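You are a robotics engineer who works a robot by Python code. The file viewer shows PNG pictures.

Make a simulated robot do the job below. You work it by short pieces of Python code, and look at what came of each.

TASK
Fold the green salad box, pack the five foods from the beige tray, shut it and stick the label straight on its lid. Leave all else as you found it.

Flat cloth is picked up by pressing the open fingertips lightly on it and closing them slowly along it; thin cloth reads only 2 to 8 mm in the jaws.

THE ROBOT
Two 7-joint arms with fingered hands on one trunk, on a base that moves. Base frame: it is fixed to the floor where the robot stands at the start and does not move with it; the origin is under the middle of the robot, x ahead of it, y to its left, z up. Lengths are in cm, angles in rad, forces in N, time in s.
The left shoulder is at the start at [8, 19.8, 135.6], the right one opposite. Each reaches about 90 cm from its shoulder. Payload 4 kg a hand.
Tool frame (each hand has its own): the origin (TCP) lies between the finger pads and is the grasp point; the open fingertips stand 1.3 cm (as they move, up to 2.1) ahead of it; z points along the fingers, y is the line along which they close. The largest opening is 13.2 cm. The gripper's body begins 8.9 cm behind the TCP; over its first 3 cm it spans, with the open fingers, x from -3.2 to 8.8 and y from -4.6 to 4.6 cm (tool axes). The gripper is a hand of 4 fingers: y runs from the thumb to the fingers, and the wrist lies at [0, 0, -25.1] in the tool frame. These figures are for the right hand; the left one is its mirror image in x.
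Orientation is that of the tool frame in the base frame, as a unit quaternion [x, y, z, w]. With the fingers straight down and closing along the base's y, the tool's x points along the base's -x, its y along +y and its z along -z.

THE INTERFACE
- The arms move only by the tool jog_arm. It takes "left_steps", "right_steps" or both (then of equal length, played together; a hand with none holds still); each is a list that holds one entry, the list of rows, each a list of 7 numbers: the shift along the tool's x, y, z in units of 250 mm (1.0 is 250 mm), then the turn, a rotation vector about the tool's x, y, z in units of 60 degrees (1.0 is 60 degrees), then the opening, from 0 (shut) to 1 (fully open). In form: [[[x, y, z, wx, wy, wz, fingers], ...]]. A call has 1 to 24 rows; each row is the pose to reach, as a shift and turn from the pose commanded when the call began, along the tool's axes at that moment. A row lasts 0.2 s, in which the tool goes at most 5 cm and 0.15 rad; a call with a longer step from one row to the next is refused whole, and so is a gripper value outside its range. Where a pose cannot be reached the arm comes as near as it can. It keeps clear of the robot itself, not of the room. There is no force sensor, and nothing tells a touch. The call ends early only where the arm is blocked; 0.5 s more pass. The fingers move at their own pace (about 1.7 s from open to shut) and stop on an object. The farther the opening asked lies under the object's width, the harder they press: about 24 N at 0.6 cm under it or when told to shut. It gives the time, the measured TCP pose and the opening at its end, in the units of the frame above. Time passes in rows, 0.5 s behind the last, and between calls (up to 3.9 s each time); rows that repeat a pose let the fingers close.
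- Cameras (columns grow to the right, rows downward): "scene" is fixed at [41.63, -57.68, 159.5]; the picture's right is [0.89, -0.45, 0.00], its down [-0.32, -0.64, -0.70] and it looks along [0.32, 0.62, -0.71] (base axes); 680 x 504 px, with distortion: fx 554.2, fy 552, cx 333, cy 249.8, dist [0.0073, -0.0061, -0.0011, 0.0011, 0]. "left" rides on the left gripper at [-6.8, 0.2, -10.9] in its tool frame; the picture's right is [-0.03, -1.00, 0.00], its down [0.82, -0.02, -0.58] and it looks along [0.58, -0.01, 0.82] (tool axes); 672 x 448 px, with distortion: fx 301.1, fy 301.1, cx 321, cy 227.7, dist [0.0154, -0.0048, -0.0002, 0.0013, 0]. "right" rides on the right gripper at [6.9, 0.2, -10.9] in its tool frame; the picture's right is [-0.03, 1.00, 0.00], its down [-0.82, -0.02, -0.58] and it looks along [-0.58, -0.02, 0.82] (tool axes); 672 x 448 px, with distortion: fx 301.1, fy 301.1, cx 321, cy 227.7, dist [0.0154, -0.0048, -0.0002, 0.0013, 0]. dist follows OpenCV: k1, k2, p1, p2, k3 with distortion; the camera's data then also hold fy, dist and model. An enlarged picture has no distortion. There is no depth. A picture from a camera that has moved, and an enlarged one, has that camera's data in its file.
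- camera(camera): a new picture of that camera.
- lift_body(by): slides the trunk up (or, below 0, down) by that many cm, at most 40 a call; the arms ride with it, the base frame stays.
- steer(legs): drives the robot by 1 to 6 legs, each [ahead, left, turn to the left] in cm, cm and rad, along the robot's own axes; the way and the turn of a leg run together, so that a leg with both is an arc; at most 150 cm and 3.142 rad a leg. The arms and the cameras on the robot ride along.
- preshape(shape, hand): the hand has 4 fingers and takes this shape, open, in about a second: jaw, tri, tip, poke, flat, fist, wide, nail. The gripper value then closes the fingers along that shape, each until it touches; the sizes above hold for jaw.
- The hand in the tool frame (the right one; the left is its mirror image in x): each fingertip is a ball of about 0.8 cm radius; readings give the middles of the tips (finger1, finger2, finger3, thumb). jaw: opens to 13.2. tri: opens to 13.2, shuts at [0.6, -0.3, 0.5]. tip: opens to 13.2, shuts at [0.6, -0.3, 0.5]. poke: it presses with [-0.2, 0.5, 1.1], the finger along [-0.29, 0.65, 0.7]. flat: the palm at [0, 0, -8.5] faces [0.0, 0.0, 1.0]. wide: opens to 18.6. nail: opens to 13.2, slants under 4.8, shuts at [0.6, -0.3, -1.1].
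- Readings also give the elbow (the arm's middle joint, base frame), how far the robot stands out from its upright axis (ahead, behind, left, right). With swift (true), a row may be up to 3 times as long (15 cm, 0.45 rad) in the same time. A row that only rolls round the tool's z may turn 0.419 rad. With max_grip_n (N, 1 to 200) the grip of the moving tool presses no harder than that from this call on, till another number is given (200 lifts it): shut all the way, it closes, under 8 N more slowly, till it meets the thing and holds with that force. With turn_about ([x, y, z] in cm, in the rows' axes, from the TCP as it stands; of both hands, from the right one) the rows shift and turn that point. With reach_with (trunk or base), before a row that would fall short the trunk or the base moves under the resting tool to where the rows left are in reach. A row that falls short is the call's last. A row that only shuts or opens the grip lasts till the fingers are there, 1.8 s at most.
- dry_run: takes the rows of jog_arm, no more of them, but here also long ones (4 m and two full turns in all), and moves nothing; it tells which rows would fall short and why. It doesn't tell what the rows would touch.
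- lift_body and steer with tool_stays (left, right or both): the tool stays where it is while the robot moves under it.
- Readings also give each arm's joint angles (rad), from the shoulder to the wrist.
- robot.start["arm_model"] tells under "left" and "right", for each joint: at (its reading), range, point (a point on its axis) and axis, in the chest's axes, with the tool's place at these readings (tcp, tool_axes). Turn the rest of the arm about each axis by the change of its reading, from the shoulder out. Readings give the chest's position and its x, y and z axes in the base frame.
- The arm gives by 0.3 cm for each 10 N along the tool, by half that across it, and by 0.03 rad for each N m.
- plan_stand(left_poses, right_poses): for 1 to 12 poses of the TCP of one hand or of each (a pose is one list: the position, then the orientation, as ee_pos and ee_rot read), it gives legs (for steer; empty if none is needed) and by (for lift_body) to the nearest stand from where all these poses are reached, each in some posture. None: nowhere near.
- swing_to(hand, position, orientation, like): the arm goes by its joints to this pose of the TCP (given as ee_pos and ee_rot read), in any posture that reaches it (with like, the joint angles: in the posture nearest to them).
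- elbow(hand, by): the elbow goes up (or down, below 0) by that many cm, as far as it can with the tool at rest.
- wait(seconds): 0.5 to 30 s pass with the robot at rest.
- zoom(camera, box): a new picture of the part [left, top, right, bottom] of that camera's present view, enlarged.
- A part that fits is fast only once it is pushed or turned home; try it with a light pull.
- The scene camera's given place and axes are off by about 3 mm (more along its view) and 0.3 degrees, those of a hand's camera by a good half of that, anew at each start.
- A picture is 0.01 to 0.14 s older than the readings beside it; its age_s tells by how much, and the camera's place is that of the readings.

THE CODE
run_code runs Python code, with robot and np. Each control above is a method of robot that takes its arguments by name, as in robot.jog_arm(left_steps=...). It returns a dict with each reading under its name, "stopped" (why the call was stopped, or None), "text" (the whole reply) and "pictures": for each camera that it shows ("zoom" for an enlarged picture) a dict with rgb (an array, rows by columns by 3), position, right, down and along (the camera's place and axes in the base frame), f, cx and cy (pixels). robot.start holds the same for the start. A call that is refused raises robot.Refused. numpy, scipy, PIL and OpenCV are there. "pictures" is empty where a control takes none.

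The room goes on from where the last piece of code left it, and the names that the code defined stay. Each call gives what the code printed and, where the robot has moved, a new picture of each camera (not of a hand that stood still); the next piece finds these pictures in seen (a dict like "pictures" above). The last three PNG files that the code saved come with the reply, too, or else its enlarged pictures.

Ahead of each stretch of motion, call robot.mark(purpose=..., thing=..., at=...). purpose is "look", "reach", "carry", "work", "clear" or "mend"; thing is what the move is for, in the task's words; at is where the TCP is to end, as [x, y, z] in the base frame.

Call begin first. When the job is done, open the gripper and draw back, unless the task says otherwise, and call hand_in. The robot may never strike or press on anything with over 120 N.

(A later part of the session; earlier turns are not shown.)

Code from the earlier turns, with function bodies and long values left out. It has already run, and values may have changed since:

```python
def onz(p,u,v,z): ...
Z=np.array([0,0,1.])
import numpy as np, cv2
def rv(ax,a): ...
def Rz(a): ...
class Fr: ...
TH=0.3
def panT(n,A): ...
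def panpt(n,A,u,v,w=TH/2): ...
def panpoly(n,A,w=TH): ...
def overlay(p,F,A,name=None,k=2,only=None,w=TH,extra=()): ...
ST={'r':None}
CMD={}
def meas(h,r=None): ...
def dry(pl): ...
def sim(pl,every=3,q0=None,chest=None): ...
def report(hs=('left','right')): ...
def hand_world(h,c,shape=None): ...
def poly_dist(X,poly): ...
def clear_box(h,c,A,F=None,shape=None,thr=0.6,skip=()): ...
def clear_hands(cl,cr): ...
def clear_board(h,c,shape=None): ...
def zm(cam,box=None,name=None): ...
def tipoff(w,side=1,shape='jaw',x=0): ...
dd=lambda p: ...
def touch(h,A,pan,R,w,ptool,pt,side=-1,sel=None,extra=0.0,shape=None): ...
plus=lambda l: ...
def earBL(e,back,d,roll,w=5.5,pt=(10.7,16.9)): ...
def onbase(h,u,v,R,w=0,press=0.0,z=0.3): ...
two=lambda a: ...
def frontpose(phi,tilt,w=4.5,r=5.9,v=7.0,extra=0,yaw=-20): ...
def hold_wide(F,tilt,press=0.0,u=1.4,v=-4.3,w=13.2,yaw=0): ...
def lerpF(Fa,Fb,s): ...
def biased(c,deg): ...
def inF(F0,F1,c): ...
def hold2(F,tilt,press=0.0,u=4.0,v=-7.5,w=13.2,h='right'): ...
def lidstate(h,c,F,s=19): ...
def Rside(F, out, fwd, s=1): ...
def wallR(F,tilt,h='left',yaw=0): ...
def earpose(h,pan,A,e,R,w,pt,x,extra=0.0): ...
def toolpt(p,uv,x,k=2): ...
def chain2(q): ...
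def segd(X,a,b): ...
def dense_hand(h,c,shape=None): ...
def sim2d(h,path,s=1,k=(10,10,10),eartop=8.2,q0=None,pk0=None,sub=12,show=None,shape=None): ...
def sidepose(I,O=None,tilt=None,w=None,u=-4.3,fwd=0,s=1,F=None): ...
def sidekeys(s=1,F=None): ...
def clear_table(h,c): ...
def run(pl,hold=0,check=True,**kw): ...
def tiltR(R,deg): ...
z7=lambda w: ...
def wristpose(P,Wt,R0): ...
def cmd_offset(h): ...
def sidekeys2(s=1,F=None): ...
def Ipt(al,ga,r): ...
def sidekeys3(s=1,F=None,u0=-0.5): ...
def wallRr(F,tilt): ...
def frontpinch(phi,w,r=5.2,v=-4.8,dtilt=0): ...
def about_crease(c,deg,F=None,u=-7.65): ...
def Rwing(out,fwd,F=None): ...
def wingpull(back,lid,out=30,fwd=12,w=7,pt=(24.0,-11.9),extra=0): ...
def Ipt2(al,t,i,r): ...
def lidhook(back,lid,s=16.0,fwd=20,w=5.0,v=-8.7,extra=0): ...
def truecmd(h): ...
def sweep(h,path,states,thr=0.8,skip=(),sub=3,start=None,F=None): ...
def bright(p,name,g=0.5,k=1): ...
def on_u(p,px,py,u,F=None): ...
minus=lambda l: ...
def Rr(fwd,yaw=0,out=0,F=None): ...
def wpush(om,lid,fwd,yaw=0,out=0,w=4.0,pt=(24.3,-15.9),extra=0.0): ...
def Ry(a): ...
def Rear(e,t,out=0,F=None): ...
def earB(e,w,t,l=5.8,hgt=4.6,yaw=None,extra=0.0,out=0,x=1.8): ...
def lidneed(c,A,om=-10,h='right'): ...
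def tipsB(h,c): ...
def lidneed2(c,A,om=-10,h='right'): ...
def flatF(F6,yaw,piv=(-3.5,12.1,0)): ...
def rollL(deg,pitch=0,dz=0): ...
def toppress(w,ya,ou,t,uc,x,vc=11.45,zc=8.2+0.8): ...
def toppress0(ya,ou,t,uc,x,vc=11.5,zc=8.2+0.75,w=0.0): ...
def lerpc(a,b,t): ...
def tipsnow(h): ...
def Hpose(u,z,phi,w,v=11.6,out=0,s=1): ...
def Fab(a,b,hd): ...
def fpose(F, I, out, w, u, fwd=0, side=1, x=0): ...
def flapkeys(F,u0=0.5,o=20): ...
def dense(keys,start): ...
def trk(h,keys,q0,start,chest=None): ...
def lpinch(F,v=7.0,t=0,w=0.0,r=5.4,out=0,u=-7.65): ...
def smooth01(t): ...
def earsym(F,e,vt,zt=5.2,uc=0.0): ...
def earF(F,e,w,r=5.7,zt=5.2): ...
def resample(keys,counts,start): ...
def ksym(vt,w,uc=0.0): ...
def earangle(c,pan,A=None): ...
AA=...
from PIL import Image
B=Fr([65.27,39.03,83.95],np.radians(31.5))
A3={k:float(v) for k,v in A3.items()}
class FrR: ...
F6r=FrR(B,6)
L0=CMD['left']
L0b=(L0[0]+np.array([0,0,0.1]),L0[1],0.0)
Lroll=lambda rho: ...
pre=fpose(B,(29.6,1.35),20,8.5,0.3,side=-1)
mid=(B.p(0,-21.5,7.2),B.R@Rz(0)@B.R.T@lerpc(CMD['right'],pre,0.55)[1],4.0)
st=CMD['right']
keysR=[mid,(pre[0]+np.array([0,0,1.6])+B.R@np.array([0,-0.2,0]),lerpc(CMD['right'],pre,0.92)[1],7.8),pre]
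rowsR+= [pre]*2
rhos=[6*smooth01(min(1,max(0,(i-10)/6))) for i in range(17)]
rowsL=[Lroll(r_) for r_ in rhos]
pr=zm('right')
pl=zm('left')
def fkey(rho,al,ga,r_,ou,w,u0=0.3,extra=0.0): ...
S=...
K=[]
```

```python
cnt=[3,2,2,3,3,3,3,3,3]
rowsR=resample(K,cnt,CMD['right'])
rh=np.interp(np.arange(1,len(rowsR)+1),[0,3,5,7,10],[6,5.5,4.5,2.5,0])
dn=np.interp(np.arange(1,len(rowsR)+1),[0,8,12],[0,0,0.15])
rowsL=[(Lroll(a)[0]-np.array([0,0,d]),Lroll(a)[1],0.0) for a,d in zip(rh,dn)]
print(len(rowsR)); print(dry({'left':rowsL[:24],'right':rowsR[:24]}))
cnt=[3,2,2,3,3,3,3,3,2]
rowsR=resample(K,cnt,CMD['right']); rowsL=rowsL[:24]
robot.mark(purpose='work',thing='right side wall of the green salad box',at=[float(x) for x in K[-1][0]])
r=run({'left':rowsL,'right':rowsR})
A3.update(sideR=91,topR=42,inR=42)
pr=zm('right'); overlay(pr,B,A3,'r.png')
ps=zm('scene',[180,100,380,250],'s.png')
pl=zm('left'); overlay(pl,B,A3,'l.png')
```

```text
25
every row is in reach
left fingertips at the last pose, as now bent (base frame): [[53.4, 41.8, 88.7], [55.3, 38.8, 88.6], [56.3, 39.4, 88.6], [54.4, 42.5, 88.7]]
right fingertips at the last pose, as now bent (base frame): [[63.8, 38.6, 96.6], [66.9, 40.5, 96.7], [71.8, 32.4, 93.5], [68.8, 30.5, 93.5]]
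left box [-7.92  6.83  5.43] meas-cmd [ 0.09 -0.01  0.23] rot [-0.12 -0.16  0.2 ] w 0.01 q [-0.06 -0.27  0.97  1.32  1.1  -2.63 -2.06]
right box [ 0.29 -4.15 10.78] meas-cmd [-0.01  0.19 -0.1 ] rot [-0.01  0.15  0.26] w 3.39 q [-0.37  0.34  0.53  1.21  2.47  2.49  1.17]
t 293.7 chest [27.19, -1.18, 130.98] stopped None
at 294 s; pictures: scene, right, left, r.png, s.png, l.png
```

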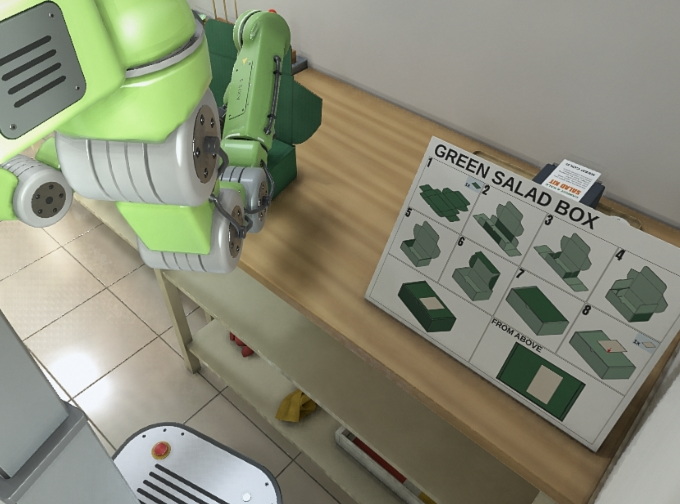

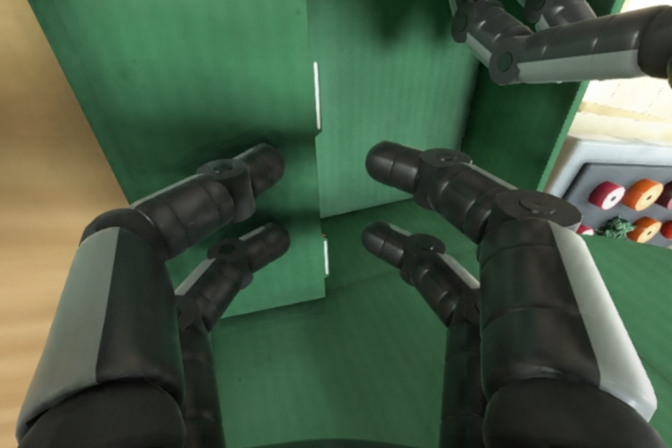

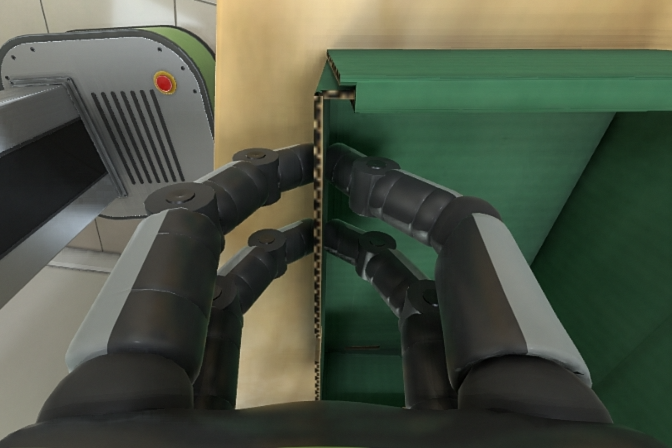

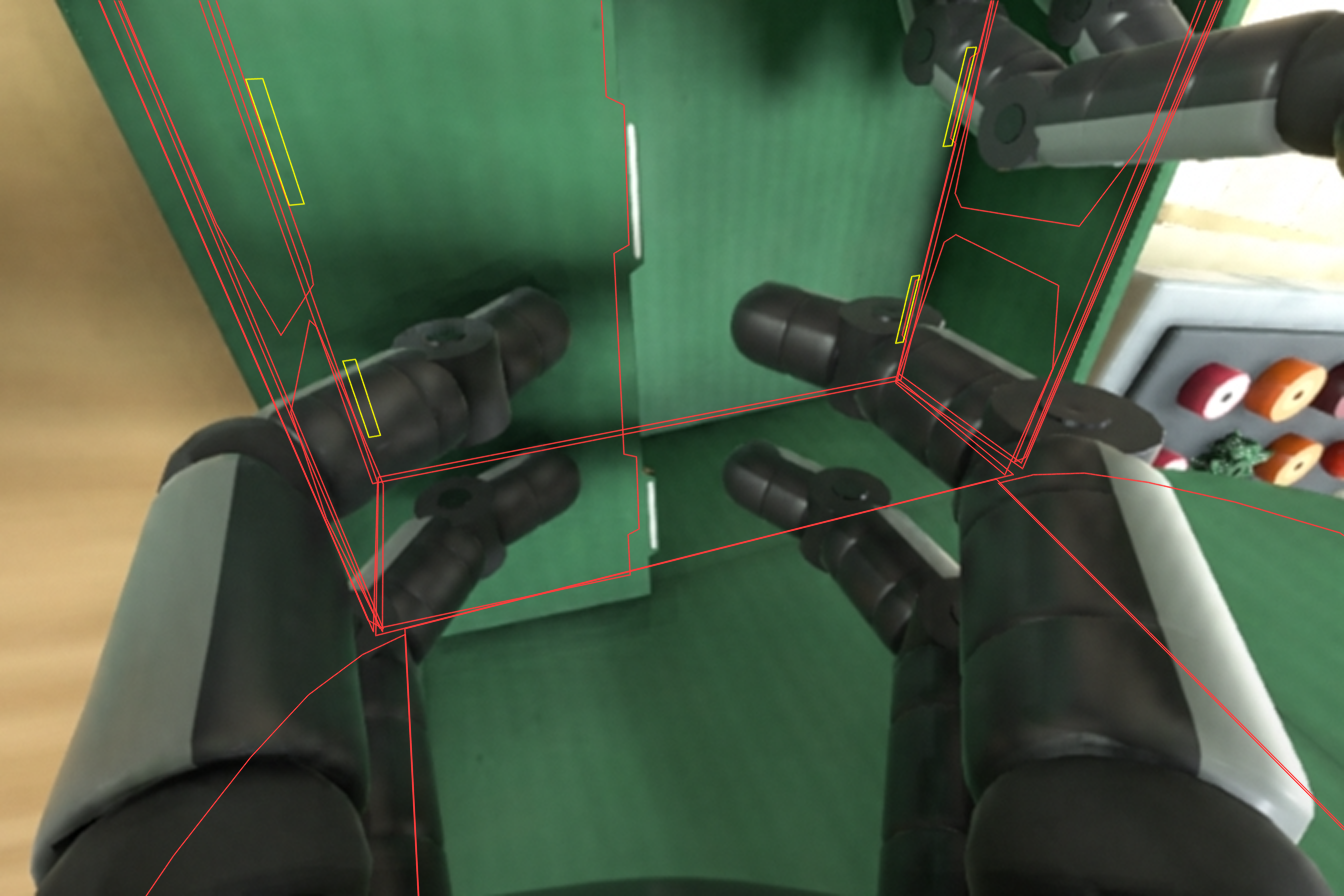

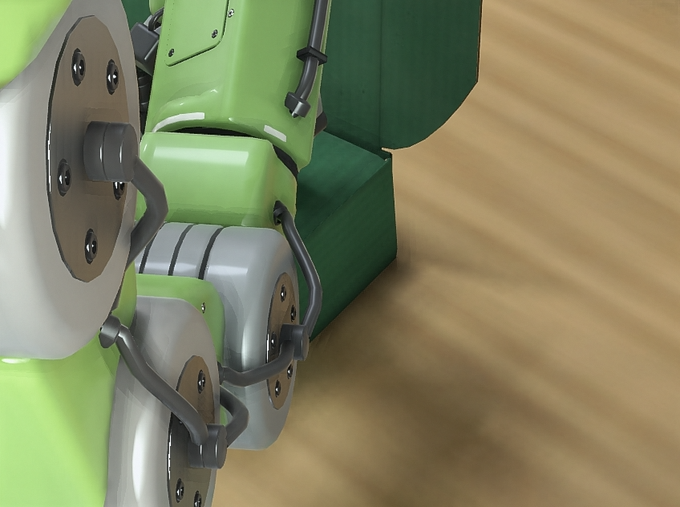

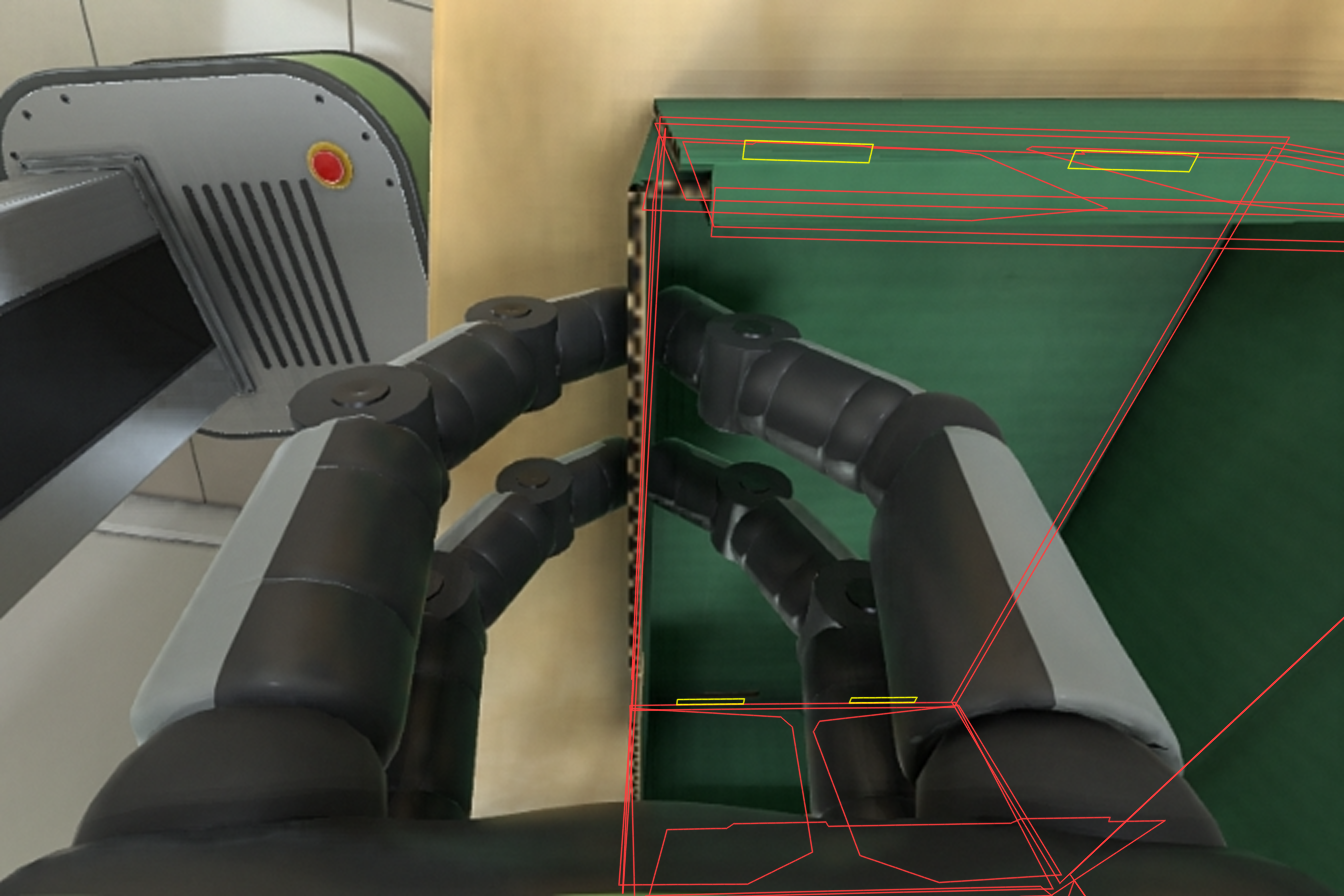

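```python
ps2=zm('scene',[250,125,320,215]); overlay(ps2,B,A3,'s.png',only=['sideR','topR','inR','back','lid','base','wingR'])
pz=zm('right',[0,0,380,340]); bright(pz,'r.png',0.7,2)
pl2=zm('left',[280,300,480,430]); bright(pl2,'l.png',0.5,2)
```

```text
at 294 s; pictures: s.png, r.png, l.png
```

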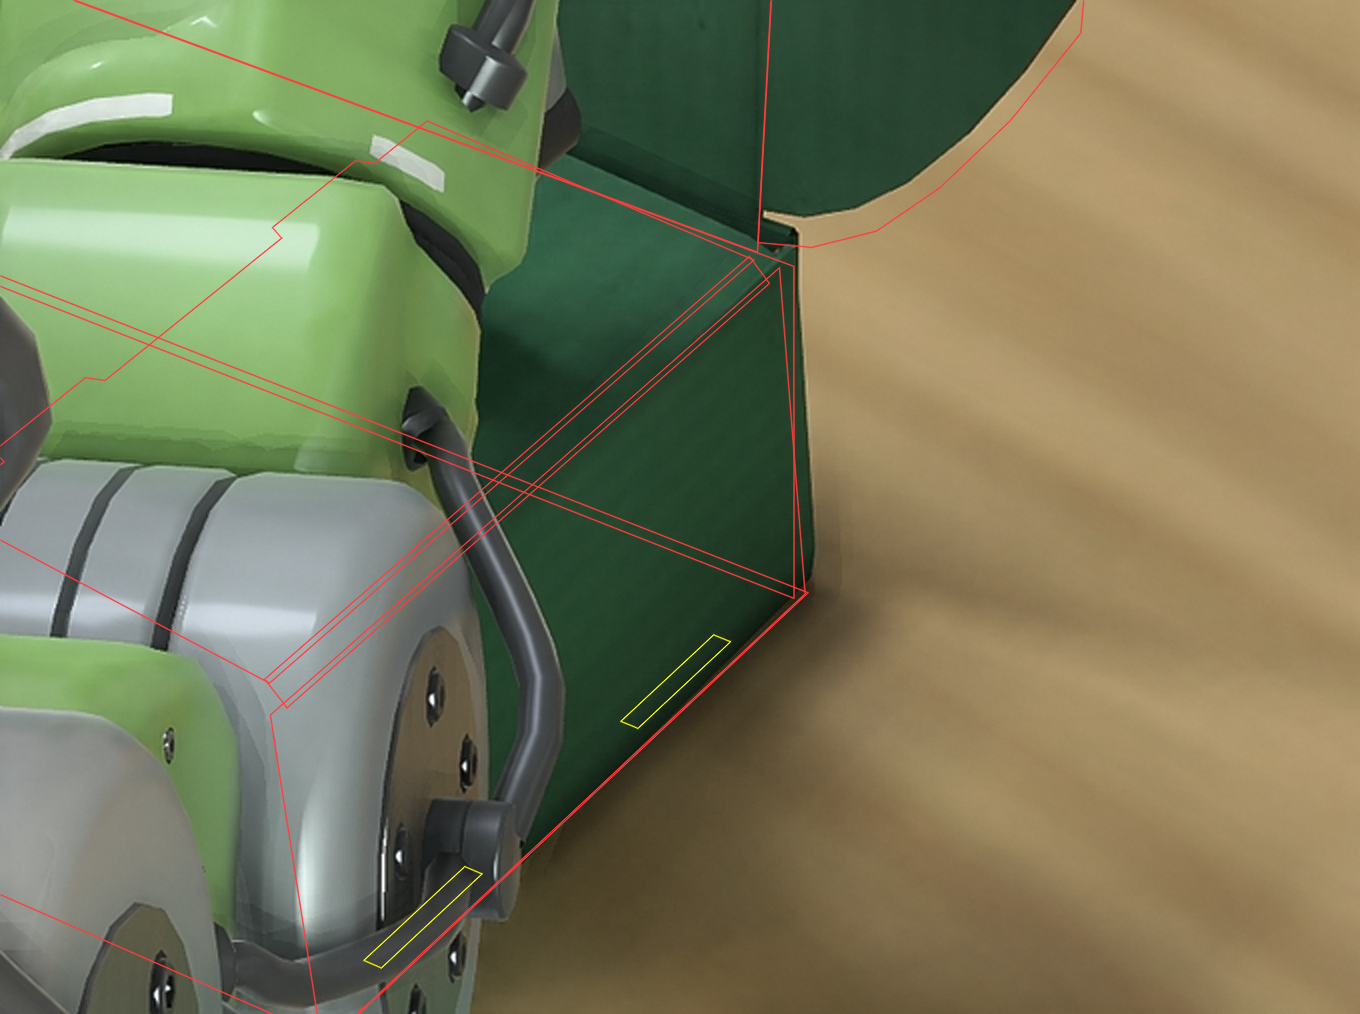

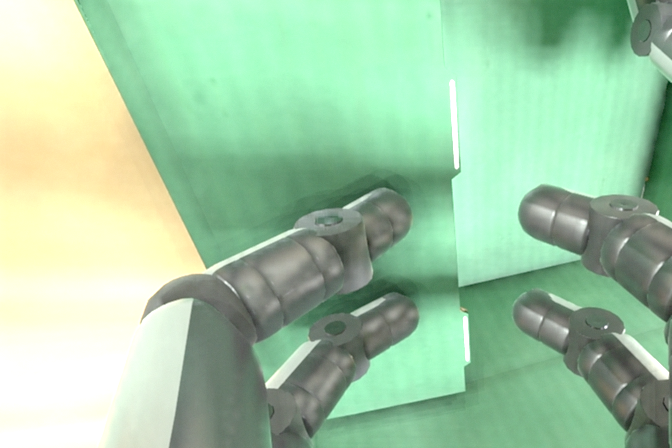

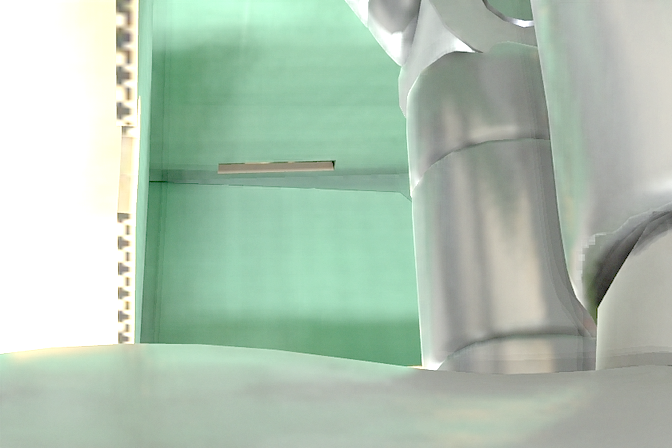

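```python
def br2(p,name,g=0.6,k=2,gain=1.0):
    im=np.clip((p['rgb']/255.*gain)**g,0,1)*255
    Image.fromarray(im.astype(np.uint8)).resize((im.shape[1]*k,im.shape[0]*k),Image.BICUBIC).save(name)
br2(ps2,'s.png',0.6,2,1.5)
br2(pr,'r.png',0.7,2,1.2)
```

```text
at 294 s; pictures: s.png, r.png
```

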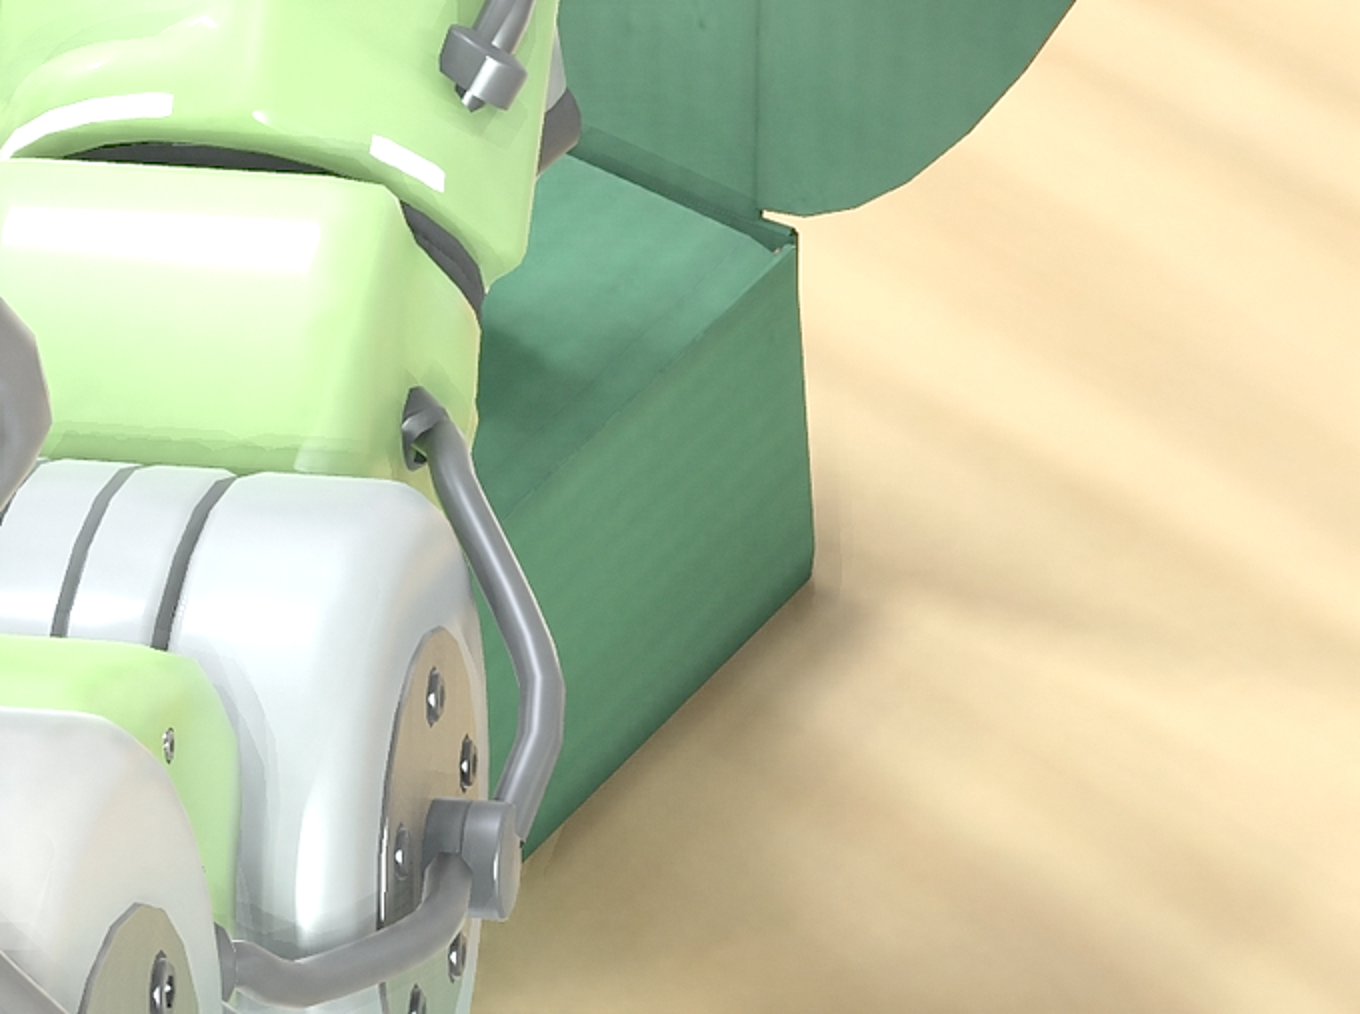

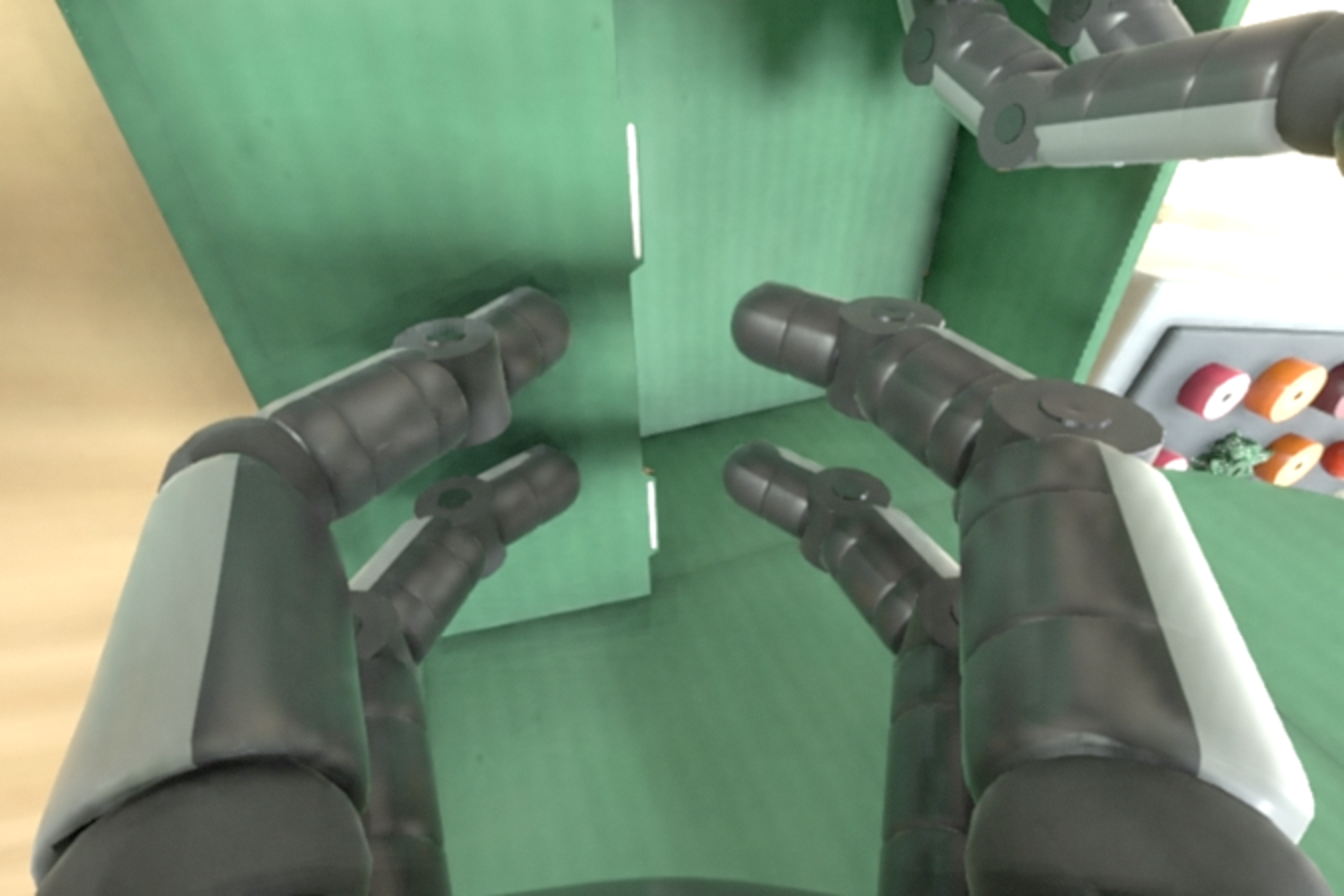

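```python
B=Fr(B.p(0.12,0.08,0),B.th+np.radians(0.6)); A3.update(back=88,front=86)
print(np.round(B.inv(meas('right')[0]+meas('right')[1]@tipoff(3.39,-1,'jaw',0)),2))
k1=fpose(B,(6.3,10.0),3,0.15,0.1)
print(np.round(B.inv(k1[0]),2),np.round(B.inv(k1[0]+k1[1]@tipoff(0.15,-1,'jaw',0)),2),clear_hands(CMD['left'],k1))
# outer tip moves on a straight line while the hand closes and stands up
t0=B.inv(CMD['right'][0]+CMD['right'][1]@tipoff(3.5,-1,'jaw',0)); t1=B.inv(k1[0]+k1[1]@tipoff(0.15,-1,'jaw',0))
rowsR=[]
for s,ws,os_ in [(0.15,2.6,16),(0.35,1.5,13),(0.6,0.5,9.5),(0.85,0.15,6),(1,0.15,3)]:
    t=t0+(t1-t0)*s; rowsR.append(fpose(B,(-t[1],t[2]),os_,ws,t[0],side=-1))
print([clear_hands(CMD['left'],c) for c in rowsR]); print(dry({'right':rowsR}))
robot.mark(purpose='work',thing='right inner wall of the green salad box',at=[float(x) for x in k1[0]])
r=run({'right':rowsR})
pr=zm('right'); A3.update(sideR=90,topR=45,inR=36); overlay(pr,B,A3,'r.png',only=['sideR','topR','inR','base'])
ps2=zm('scene',[250,125,320,215]); overlay(ps2,B,A3,'s.png',only=['sideR','topR','inR','back','lid','base','wingR'])
```

```text
[ 0.11 -6.46  9.53]
[ 0.1  -7.2  10.45] [ 0.1  -8.05  9.91] (5.6, 'wrist', 'wrist')
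[(4.8, 'palm', 'prox+'), (5.4, 'palm', 'prox+'), (6.1, 'palm', 'prox+'), (6.4, 'palm', 'prox+'), (5.6, 'wrist', 'wrist')]
every row is in reach
right fingertips at the last pose, as now bent (base frame): [[66.4, 34.3, 94.0], [69.5, 36.2, 94.0], [72.0, 32.1, 93.7], [68.9, 30.3, 93.8]]
left box [-7.96  6.82  5.43] meas-cmd [ 0.1  -0.03  0.23] rot [-0.22 -0.22  0.2 ] w 0.01 q [-0.06 -0.27  0.97  1.32  1.1  -2.63 -2.06]
right box [ 0.13 -7.17 10.59] meas-cmd [0.03 0.03 0.14] rot [-0.06 -0.13 -0.17] w 0.03 q [-0.43  0.34  0.69  1.    2.07  2.66  0.98]
t 295.2 chest [27.17, -1.16, 130.98] stopped None
at 295 s; pictures: scene, right, r.png, s.png
```

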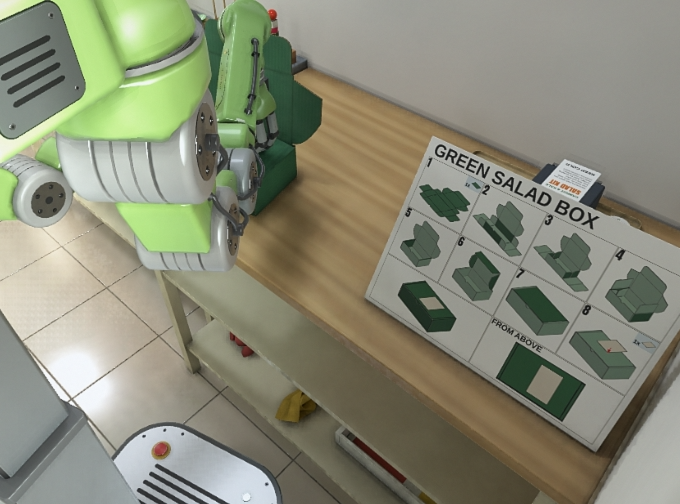

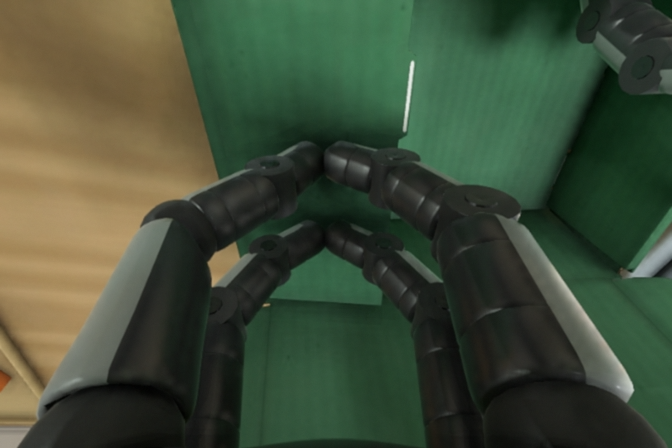

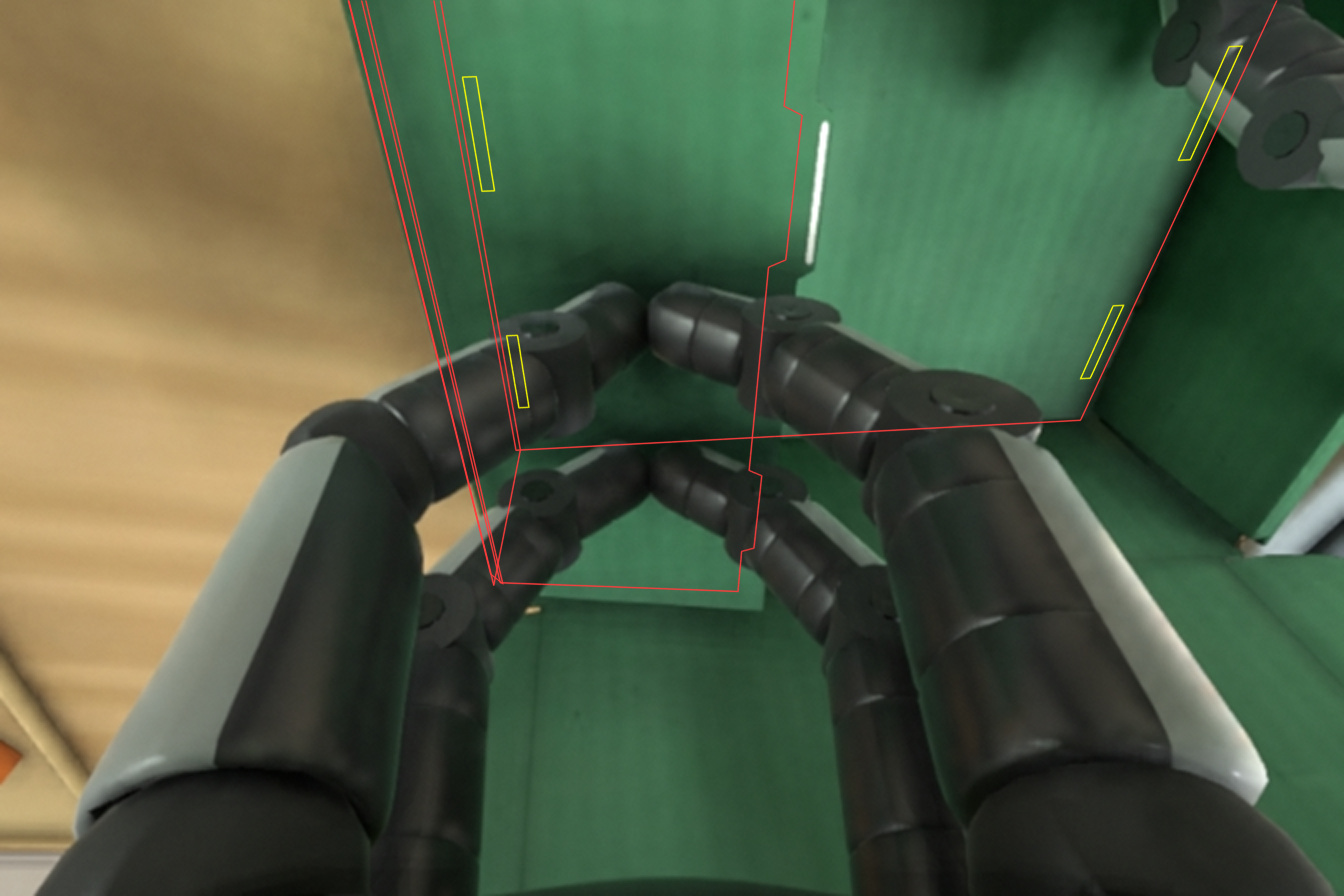

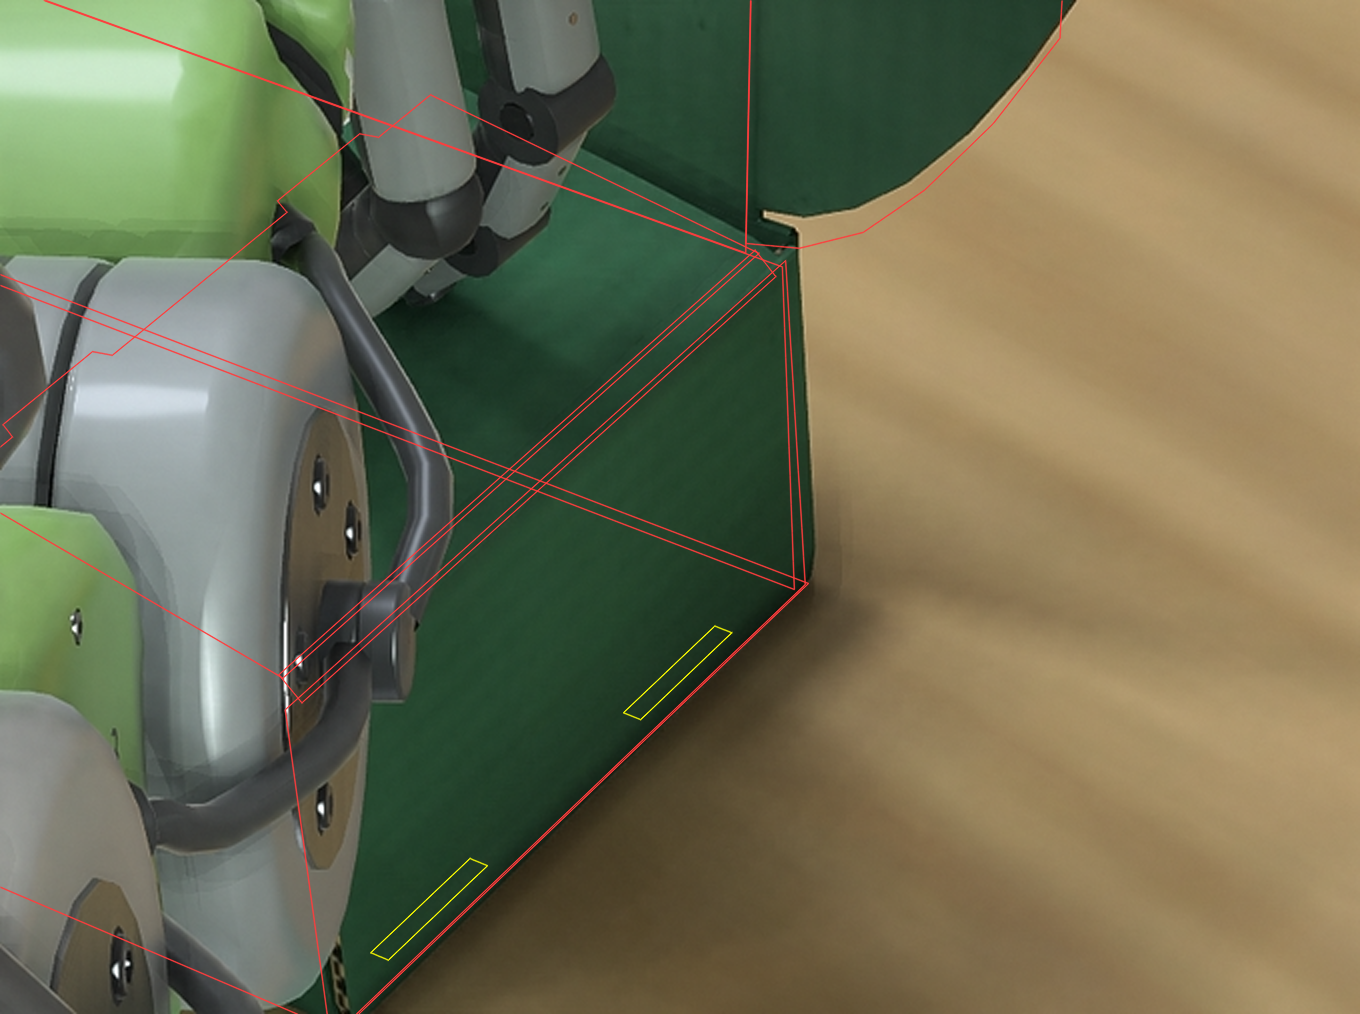

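```python
def Ireal(ga,r):
    g=np.radians(ga-90); return np.array([11.55,8.1])+r*np.array([-np.cos(g),-np.sin(g)])+0.95*np.array([-np.sin(g),np.cos(g)])
K=[fpose(B,(6.25,9.95),3,6.3,0.1),
   fpose(B,Ireal(100,5.4),9,6.1,0.1,fwd=2),
   fpose(B,Ireal(118,5.4),11,5.5,-1.2,fwd=9,x=1.8),
   fpose(B,Ireal(140,5.3),8,4.3,-0.3,fwd=21,x=1.8),
   fpose(B,Ireal(160,5.2),3,2.8,0.7,fwd=34,x=1.8),
   (B.p(2.8,-11.5,4.2),Rside(B,0,43,-1),0.0)]
for c,ga in zip(K,[81,100,118,140,160,178]):
    A=dict(A3,sideR=90,topR=min(ga,85),inR=ga-min(ga,85))
    print(np.round(B.inv(c[0]),2),c[2],np.round(B.inv(c[0]+c[1]@tipoff(c[2],-1,'jaw',0)),2),clear_box('right',c,A,B,thr=0.8),clear_hands(CMD['left'],c),clear_table('right',c))
rowsR=resample(K,[4,3,3,3,3,3],CMD['right'])
print(dry({'right':rowsR}))
sim({'right':rowsR})
for z,ph in [(2.8,43),(1.4,48)]:
    c=(B.p(2.8,-11.6,z),Rside(B,0,ph,-1),0.0); print(trk('right',rowsR+[c],np.array(ST['r']['right_joint_angles'] if 'right_joint_angles' in ST['r'] else [-0.43,0.34,0.69,1.,2.07,2.66,0.98]),CMD['right'])[2][-1],clear_table('right',c))
```

```text
[  0.1  -10.22  10.24] 6.3 [  0.1  -14.14   9.54] {'inR': (0.28, 'tip+')} (7.6, 'palm', 'prox+') (8.7, 'tip-')
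[ 0.08 -9.95  7.99] 6.1 [  0.1  -13.67   6.89] {'earBR': (0.72, 'tip-'), 'sideR': (0.64, 'tip-'), 'inR': (0.19, 'tip+')} (8.1, 'palm', 'prox+') (6.0, 'tip-')
[ 0.5  -9.97  6.49] 5.5 [  0.58 -13.36   5.33] {'earFR': (0.7, 'tip-'), 'earBR': (0.44, 'tip-'), 'sideR': (0.29, 'tip-'), 'inR': (0.19, 'tip+')} (8.4, 'prox-', 'prox+') (4.2, 'tip-')
[  1.2  -10.49   5.34] 4.3 [  1.38 -13.35   4.47] {'earFR': (0.71, 'tip-'), 'earBR': (0.49, 'tip-'), 'sideR': (0.24, 'tip-'), 'inR': (0.1, 'tip+')} (7.7, 'wrist', 'wrist') (3.0, 'tip-')
[  1.91 -11.15   4.84] 2.8 [  2.19 -13.33   4.31] {'front': (0.68, 'cam'), 'earBR': (0.25, 'tip-'), 'sideR': (0.25, 'tip-'), 'inR': (-0.0, 'tip+')} (6.9, 'wrist', 'wrist') (2.5, 'tip-')
[  2.8 -11.5   4.2] 0.0 [  3.14 -12.3    3.83] {'front': (-1.22, 'cam'), 'earFR': (-0.88, 'cam'), 'earBR': (-0.68, 'tip-'), 'sideR': (-1.19, 'cam'), 'topR': (-0.92, 'cam'), 'inR': (-0.63, 'cam')} (7.6, 'wrist', 'wrist') (1.8, 'tip+')
every row is in reach
right fingertips at the last pose, as now bent (base frame): [[72.6, 31.0, 86.5], [75.0, 32.4, 88.9], [75.7, 31.3, 88.9], [73.4, 29.9, 86.5]]
right 19 rows; max err 0.00 cm 0.000 rad
   0 [-0.42  0.32  0.71  0.99  2.09  2.65  0.98] 0.00 elbow [-26. -23.  26.]
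   3 [-0.38  0.24  0.83  0.95  2.11  2.63  0.96] 0.00 elbow [-26. -24.  26.]
   6 [-0.34  0.18  0.74  1.09  2.33  2.46  1.09] 0.00 elbow [-28. -26.  23.]
   9 [-0.35  0.1   0.68  1.25  2.44  2.26  1.23] 0.00 elbow [-30. -27.  21.]
   12 [-0.41 -0.01  0.62  1.41  2.43  2.    1.41] 0.00 elbow [-33. -27.  19.]
   15 [-0.5  -0.09  0.55  1.53  2.33  1.74  1.58] 0.00 elbow [-37. -28.  17.]
   18 [-0.55 -0.12  0.47  1.56  2.27  1.53  1.73] 0.00 elbow [-39. -29.  16.]
[-0.55 -0.13  0.47  1.54  2.27  1.5   1.75] (0.4, 'tip+')
[-0.57 -0.15  0.41  1.55  2.25  1.35  1.89] (-0.8, 'tip+')
at 295 s; pictures: scene
```

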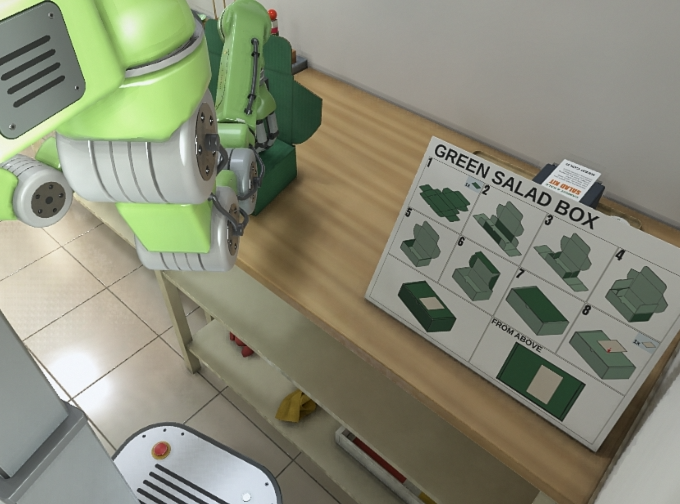

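```python
robot.mark(purpose='work',thing='right inner wall of the green salad box',at=[float(x) for x in K[-1][0]])
r=run({'right':rowsR[:16]},max_grip_n=9)
A3.update(sideR=90,topR=85,inR=75)
pr=zm('right'); overlay(pr,B,A3,'r.png',only=['sideR','topR','inR','base'])
pl2=zm('left',[280,300,480,430]); br2(pl2,'l.png',0.6,2,1.5)
ps2=zm('scene',[220,110,330,230],'s.png')
```

```text
left box [-7.93  6.82  5.43] meas-cmd [ 0.13 -0.03  0.23] rot [-0.12 -0.16  0.1 ] w 0.01 q [-0.06 -0.25  0.93  1.35  1.1  -2.64 -2.05]
right box [  1.94 -11.13   4.73] meas-cmd [ 0.03  0.02 -0.11] rot [0.25 0.26 0.31] w 3.02 q [-0.5  -0.05  0.45  1.59  2.33  1.76  1.57]
t 298.9 chest [27.21, -1.19, 131.3] stopped None
at 299 s; pictures: scene, right, r.png, l.png, s.png
```

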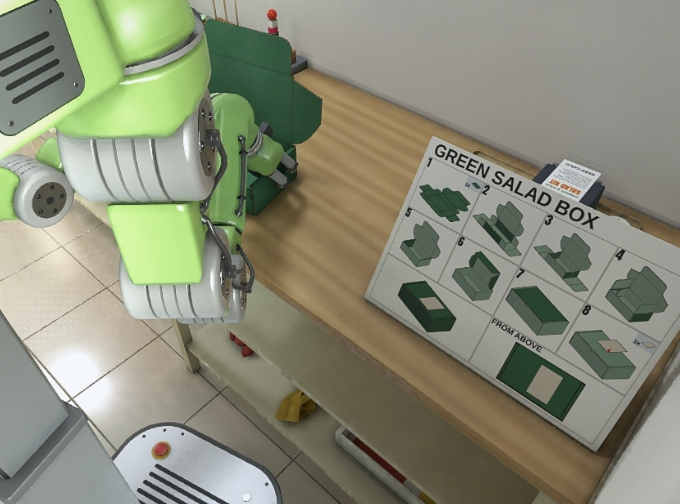

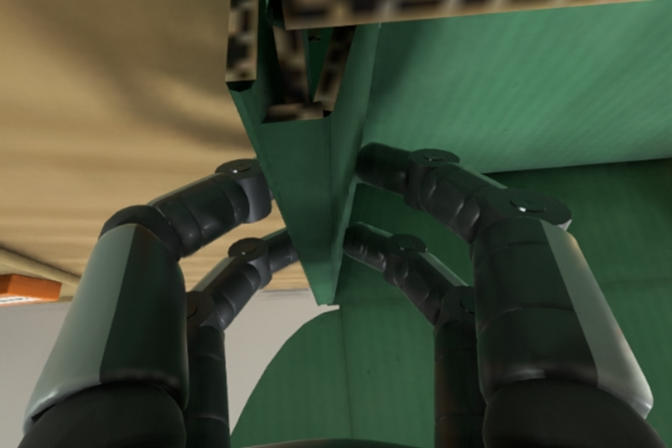

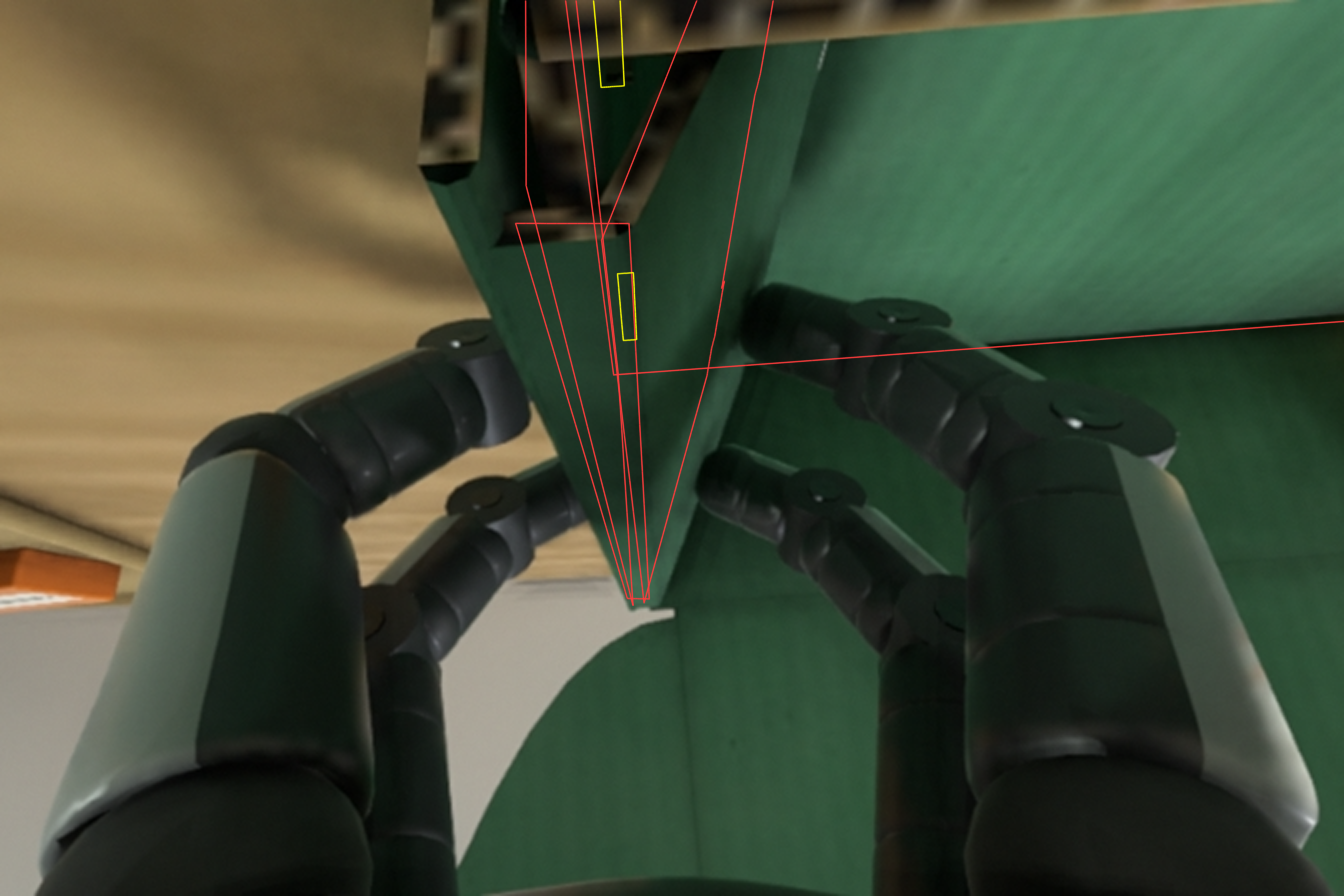

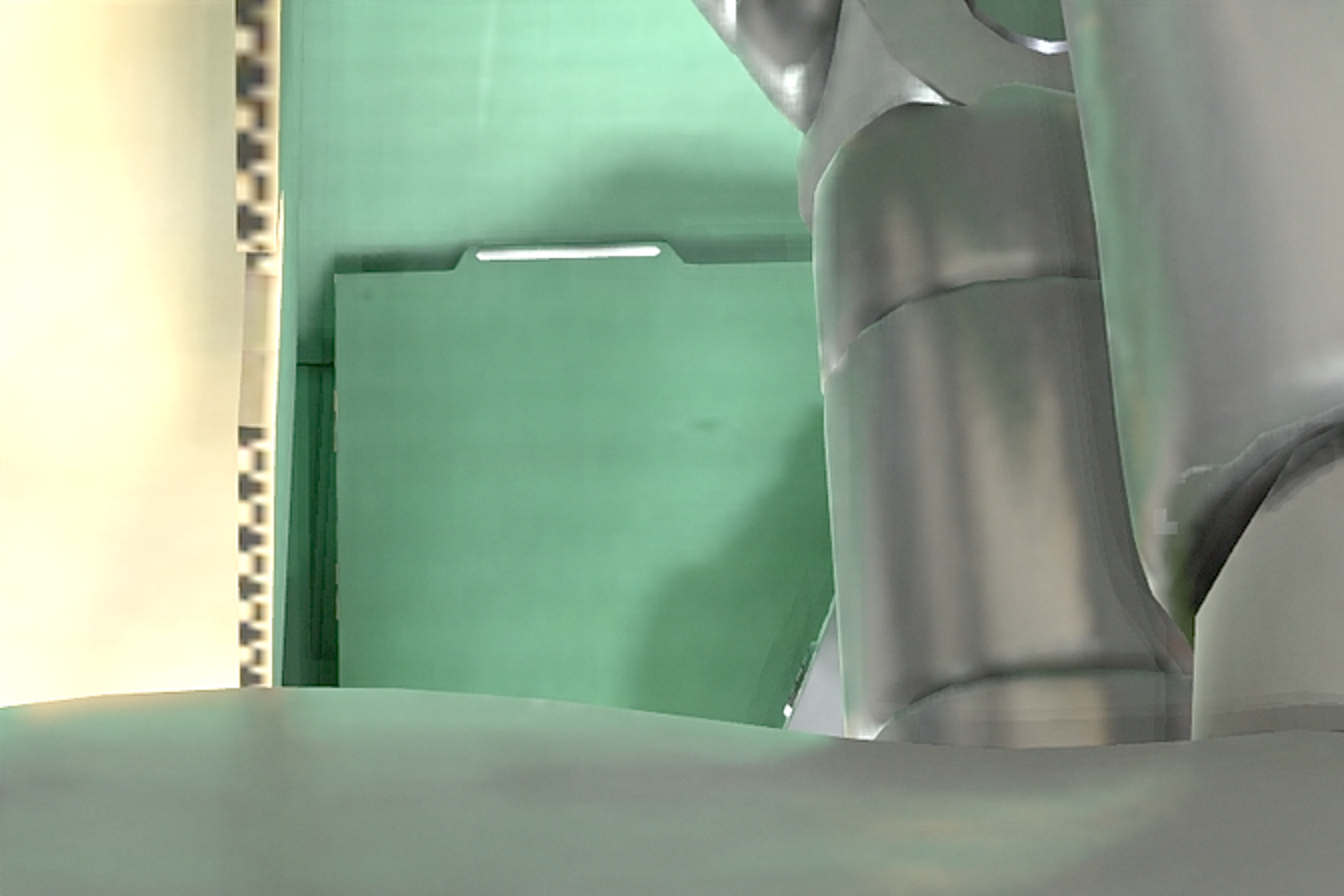

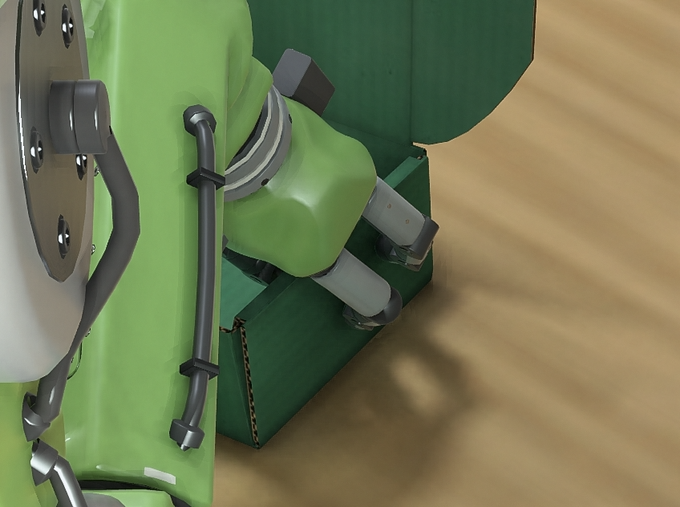

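```python
print(B.inv(onz(pr,(270,31),83.95+7.8)), B.inv(onz(pr,(270,31),83.95+7.6)))
K=[(B.p(2.2,-11.45,4.4),Rside(B,0.5,40,-1),1.2),(B.p(2.35,-11.6,3.8),Rside(B,0,43,-1),0.0)]
rowsR=resample(K,[2,2],CMD['right'])+[K[-1]]*4
robot.mark(purpose='work',thing='right inner wall of the green salad box',at=[float(x) for x in K[-1][0]])
r=run({'right':rowsR},max_grip_n=10)
pr=zm('right'); br2(pr,'r.png',0.7,2,1.3)
pl2=zm('left',[280,300,480,430]); br2(pl2,'l.png',0.6,2,1.5)
ps2=zm('scene',[220,120,310,220],'s.png')
```

```text
Traceback (most recent call last):
  File "code256", line 2, in <module>
    print(B.inv(onz(pr,(270,31),83.95+7.8)), B.inv(onz(pr,(270,31),83.95+7.6)))
                ~~~^^^^^^^^^^^^^^^^^^^^^^^
TypeError: onz() missing 1 required positional argument: 'z'
at 299 s; pictures: none, as the robot has not moved
```

```python
print(B.inv(onz(pr,270,31,83.95+7.8)), B.inv(onz(pr,270,31,83.95+7.6)))
K=[(B.p(2.2,-11.45,4.4),Rside(B,0.5,40,-1),1.2),(B.p(2.35,-11.6,3.8),Rside(B,0,43,-1),0.0)]
rowsR=resample(K,[2,2],CMD['right'])+[K[-1]]*4
robot.mark(purpose='work',thing='right inner wall of the green salad box',at=[float(x) for x in K[-1][0]])
r=run({'right':rowsR},max_grip_n=10)
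pr=zm('right'); br2(pr,'r.png',0.7,2,1.3)
pl2=zm('left',[280,300,480,430]); br2(pl2,'l.png',0.6,2,1.5)
ps2=zm('scene',[220,120,310,220],'s.png')
```

```text
[ -8.35 -11.74   7.8 ] [ -8.21 -11.77   7.6 ]
left box [-7.95  6.78  5.43] meas-cmd [ 0.11 -0.07  0.23] rot [-0.16 -0.32  0.2 ] w 0.01 q [-0.07 -0.24  0.93  1.35  1.1  -2.64 -2.05]
right box [  2.24 -11.28   4.55] meas-cmd [-0.11  0.32  0.75] rot [ 0.35 -0.08  0.23] w 2.12 q [-0.56 -0.1   0.39  1.64  2.26  1.55  1.72]
t 301.0 chest [26.94, -1.19, 131.15] stopped None
at 301 s; pictures: scene, right, r.png, l.png, s.png
```

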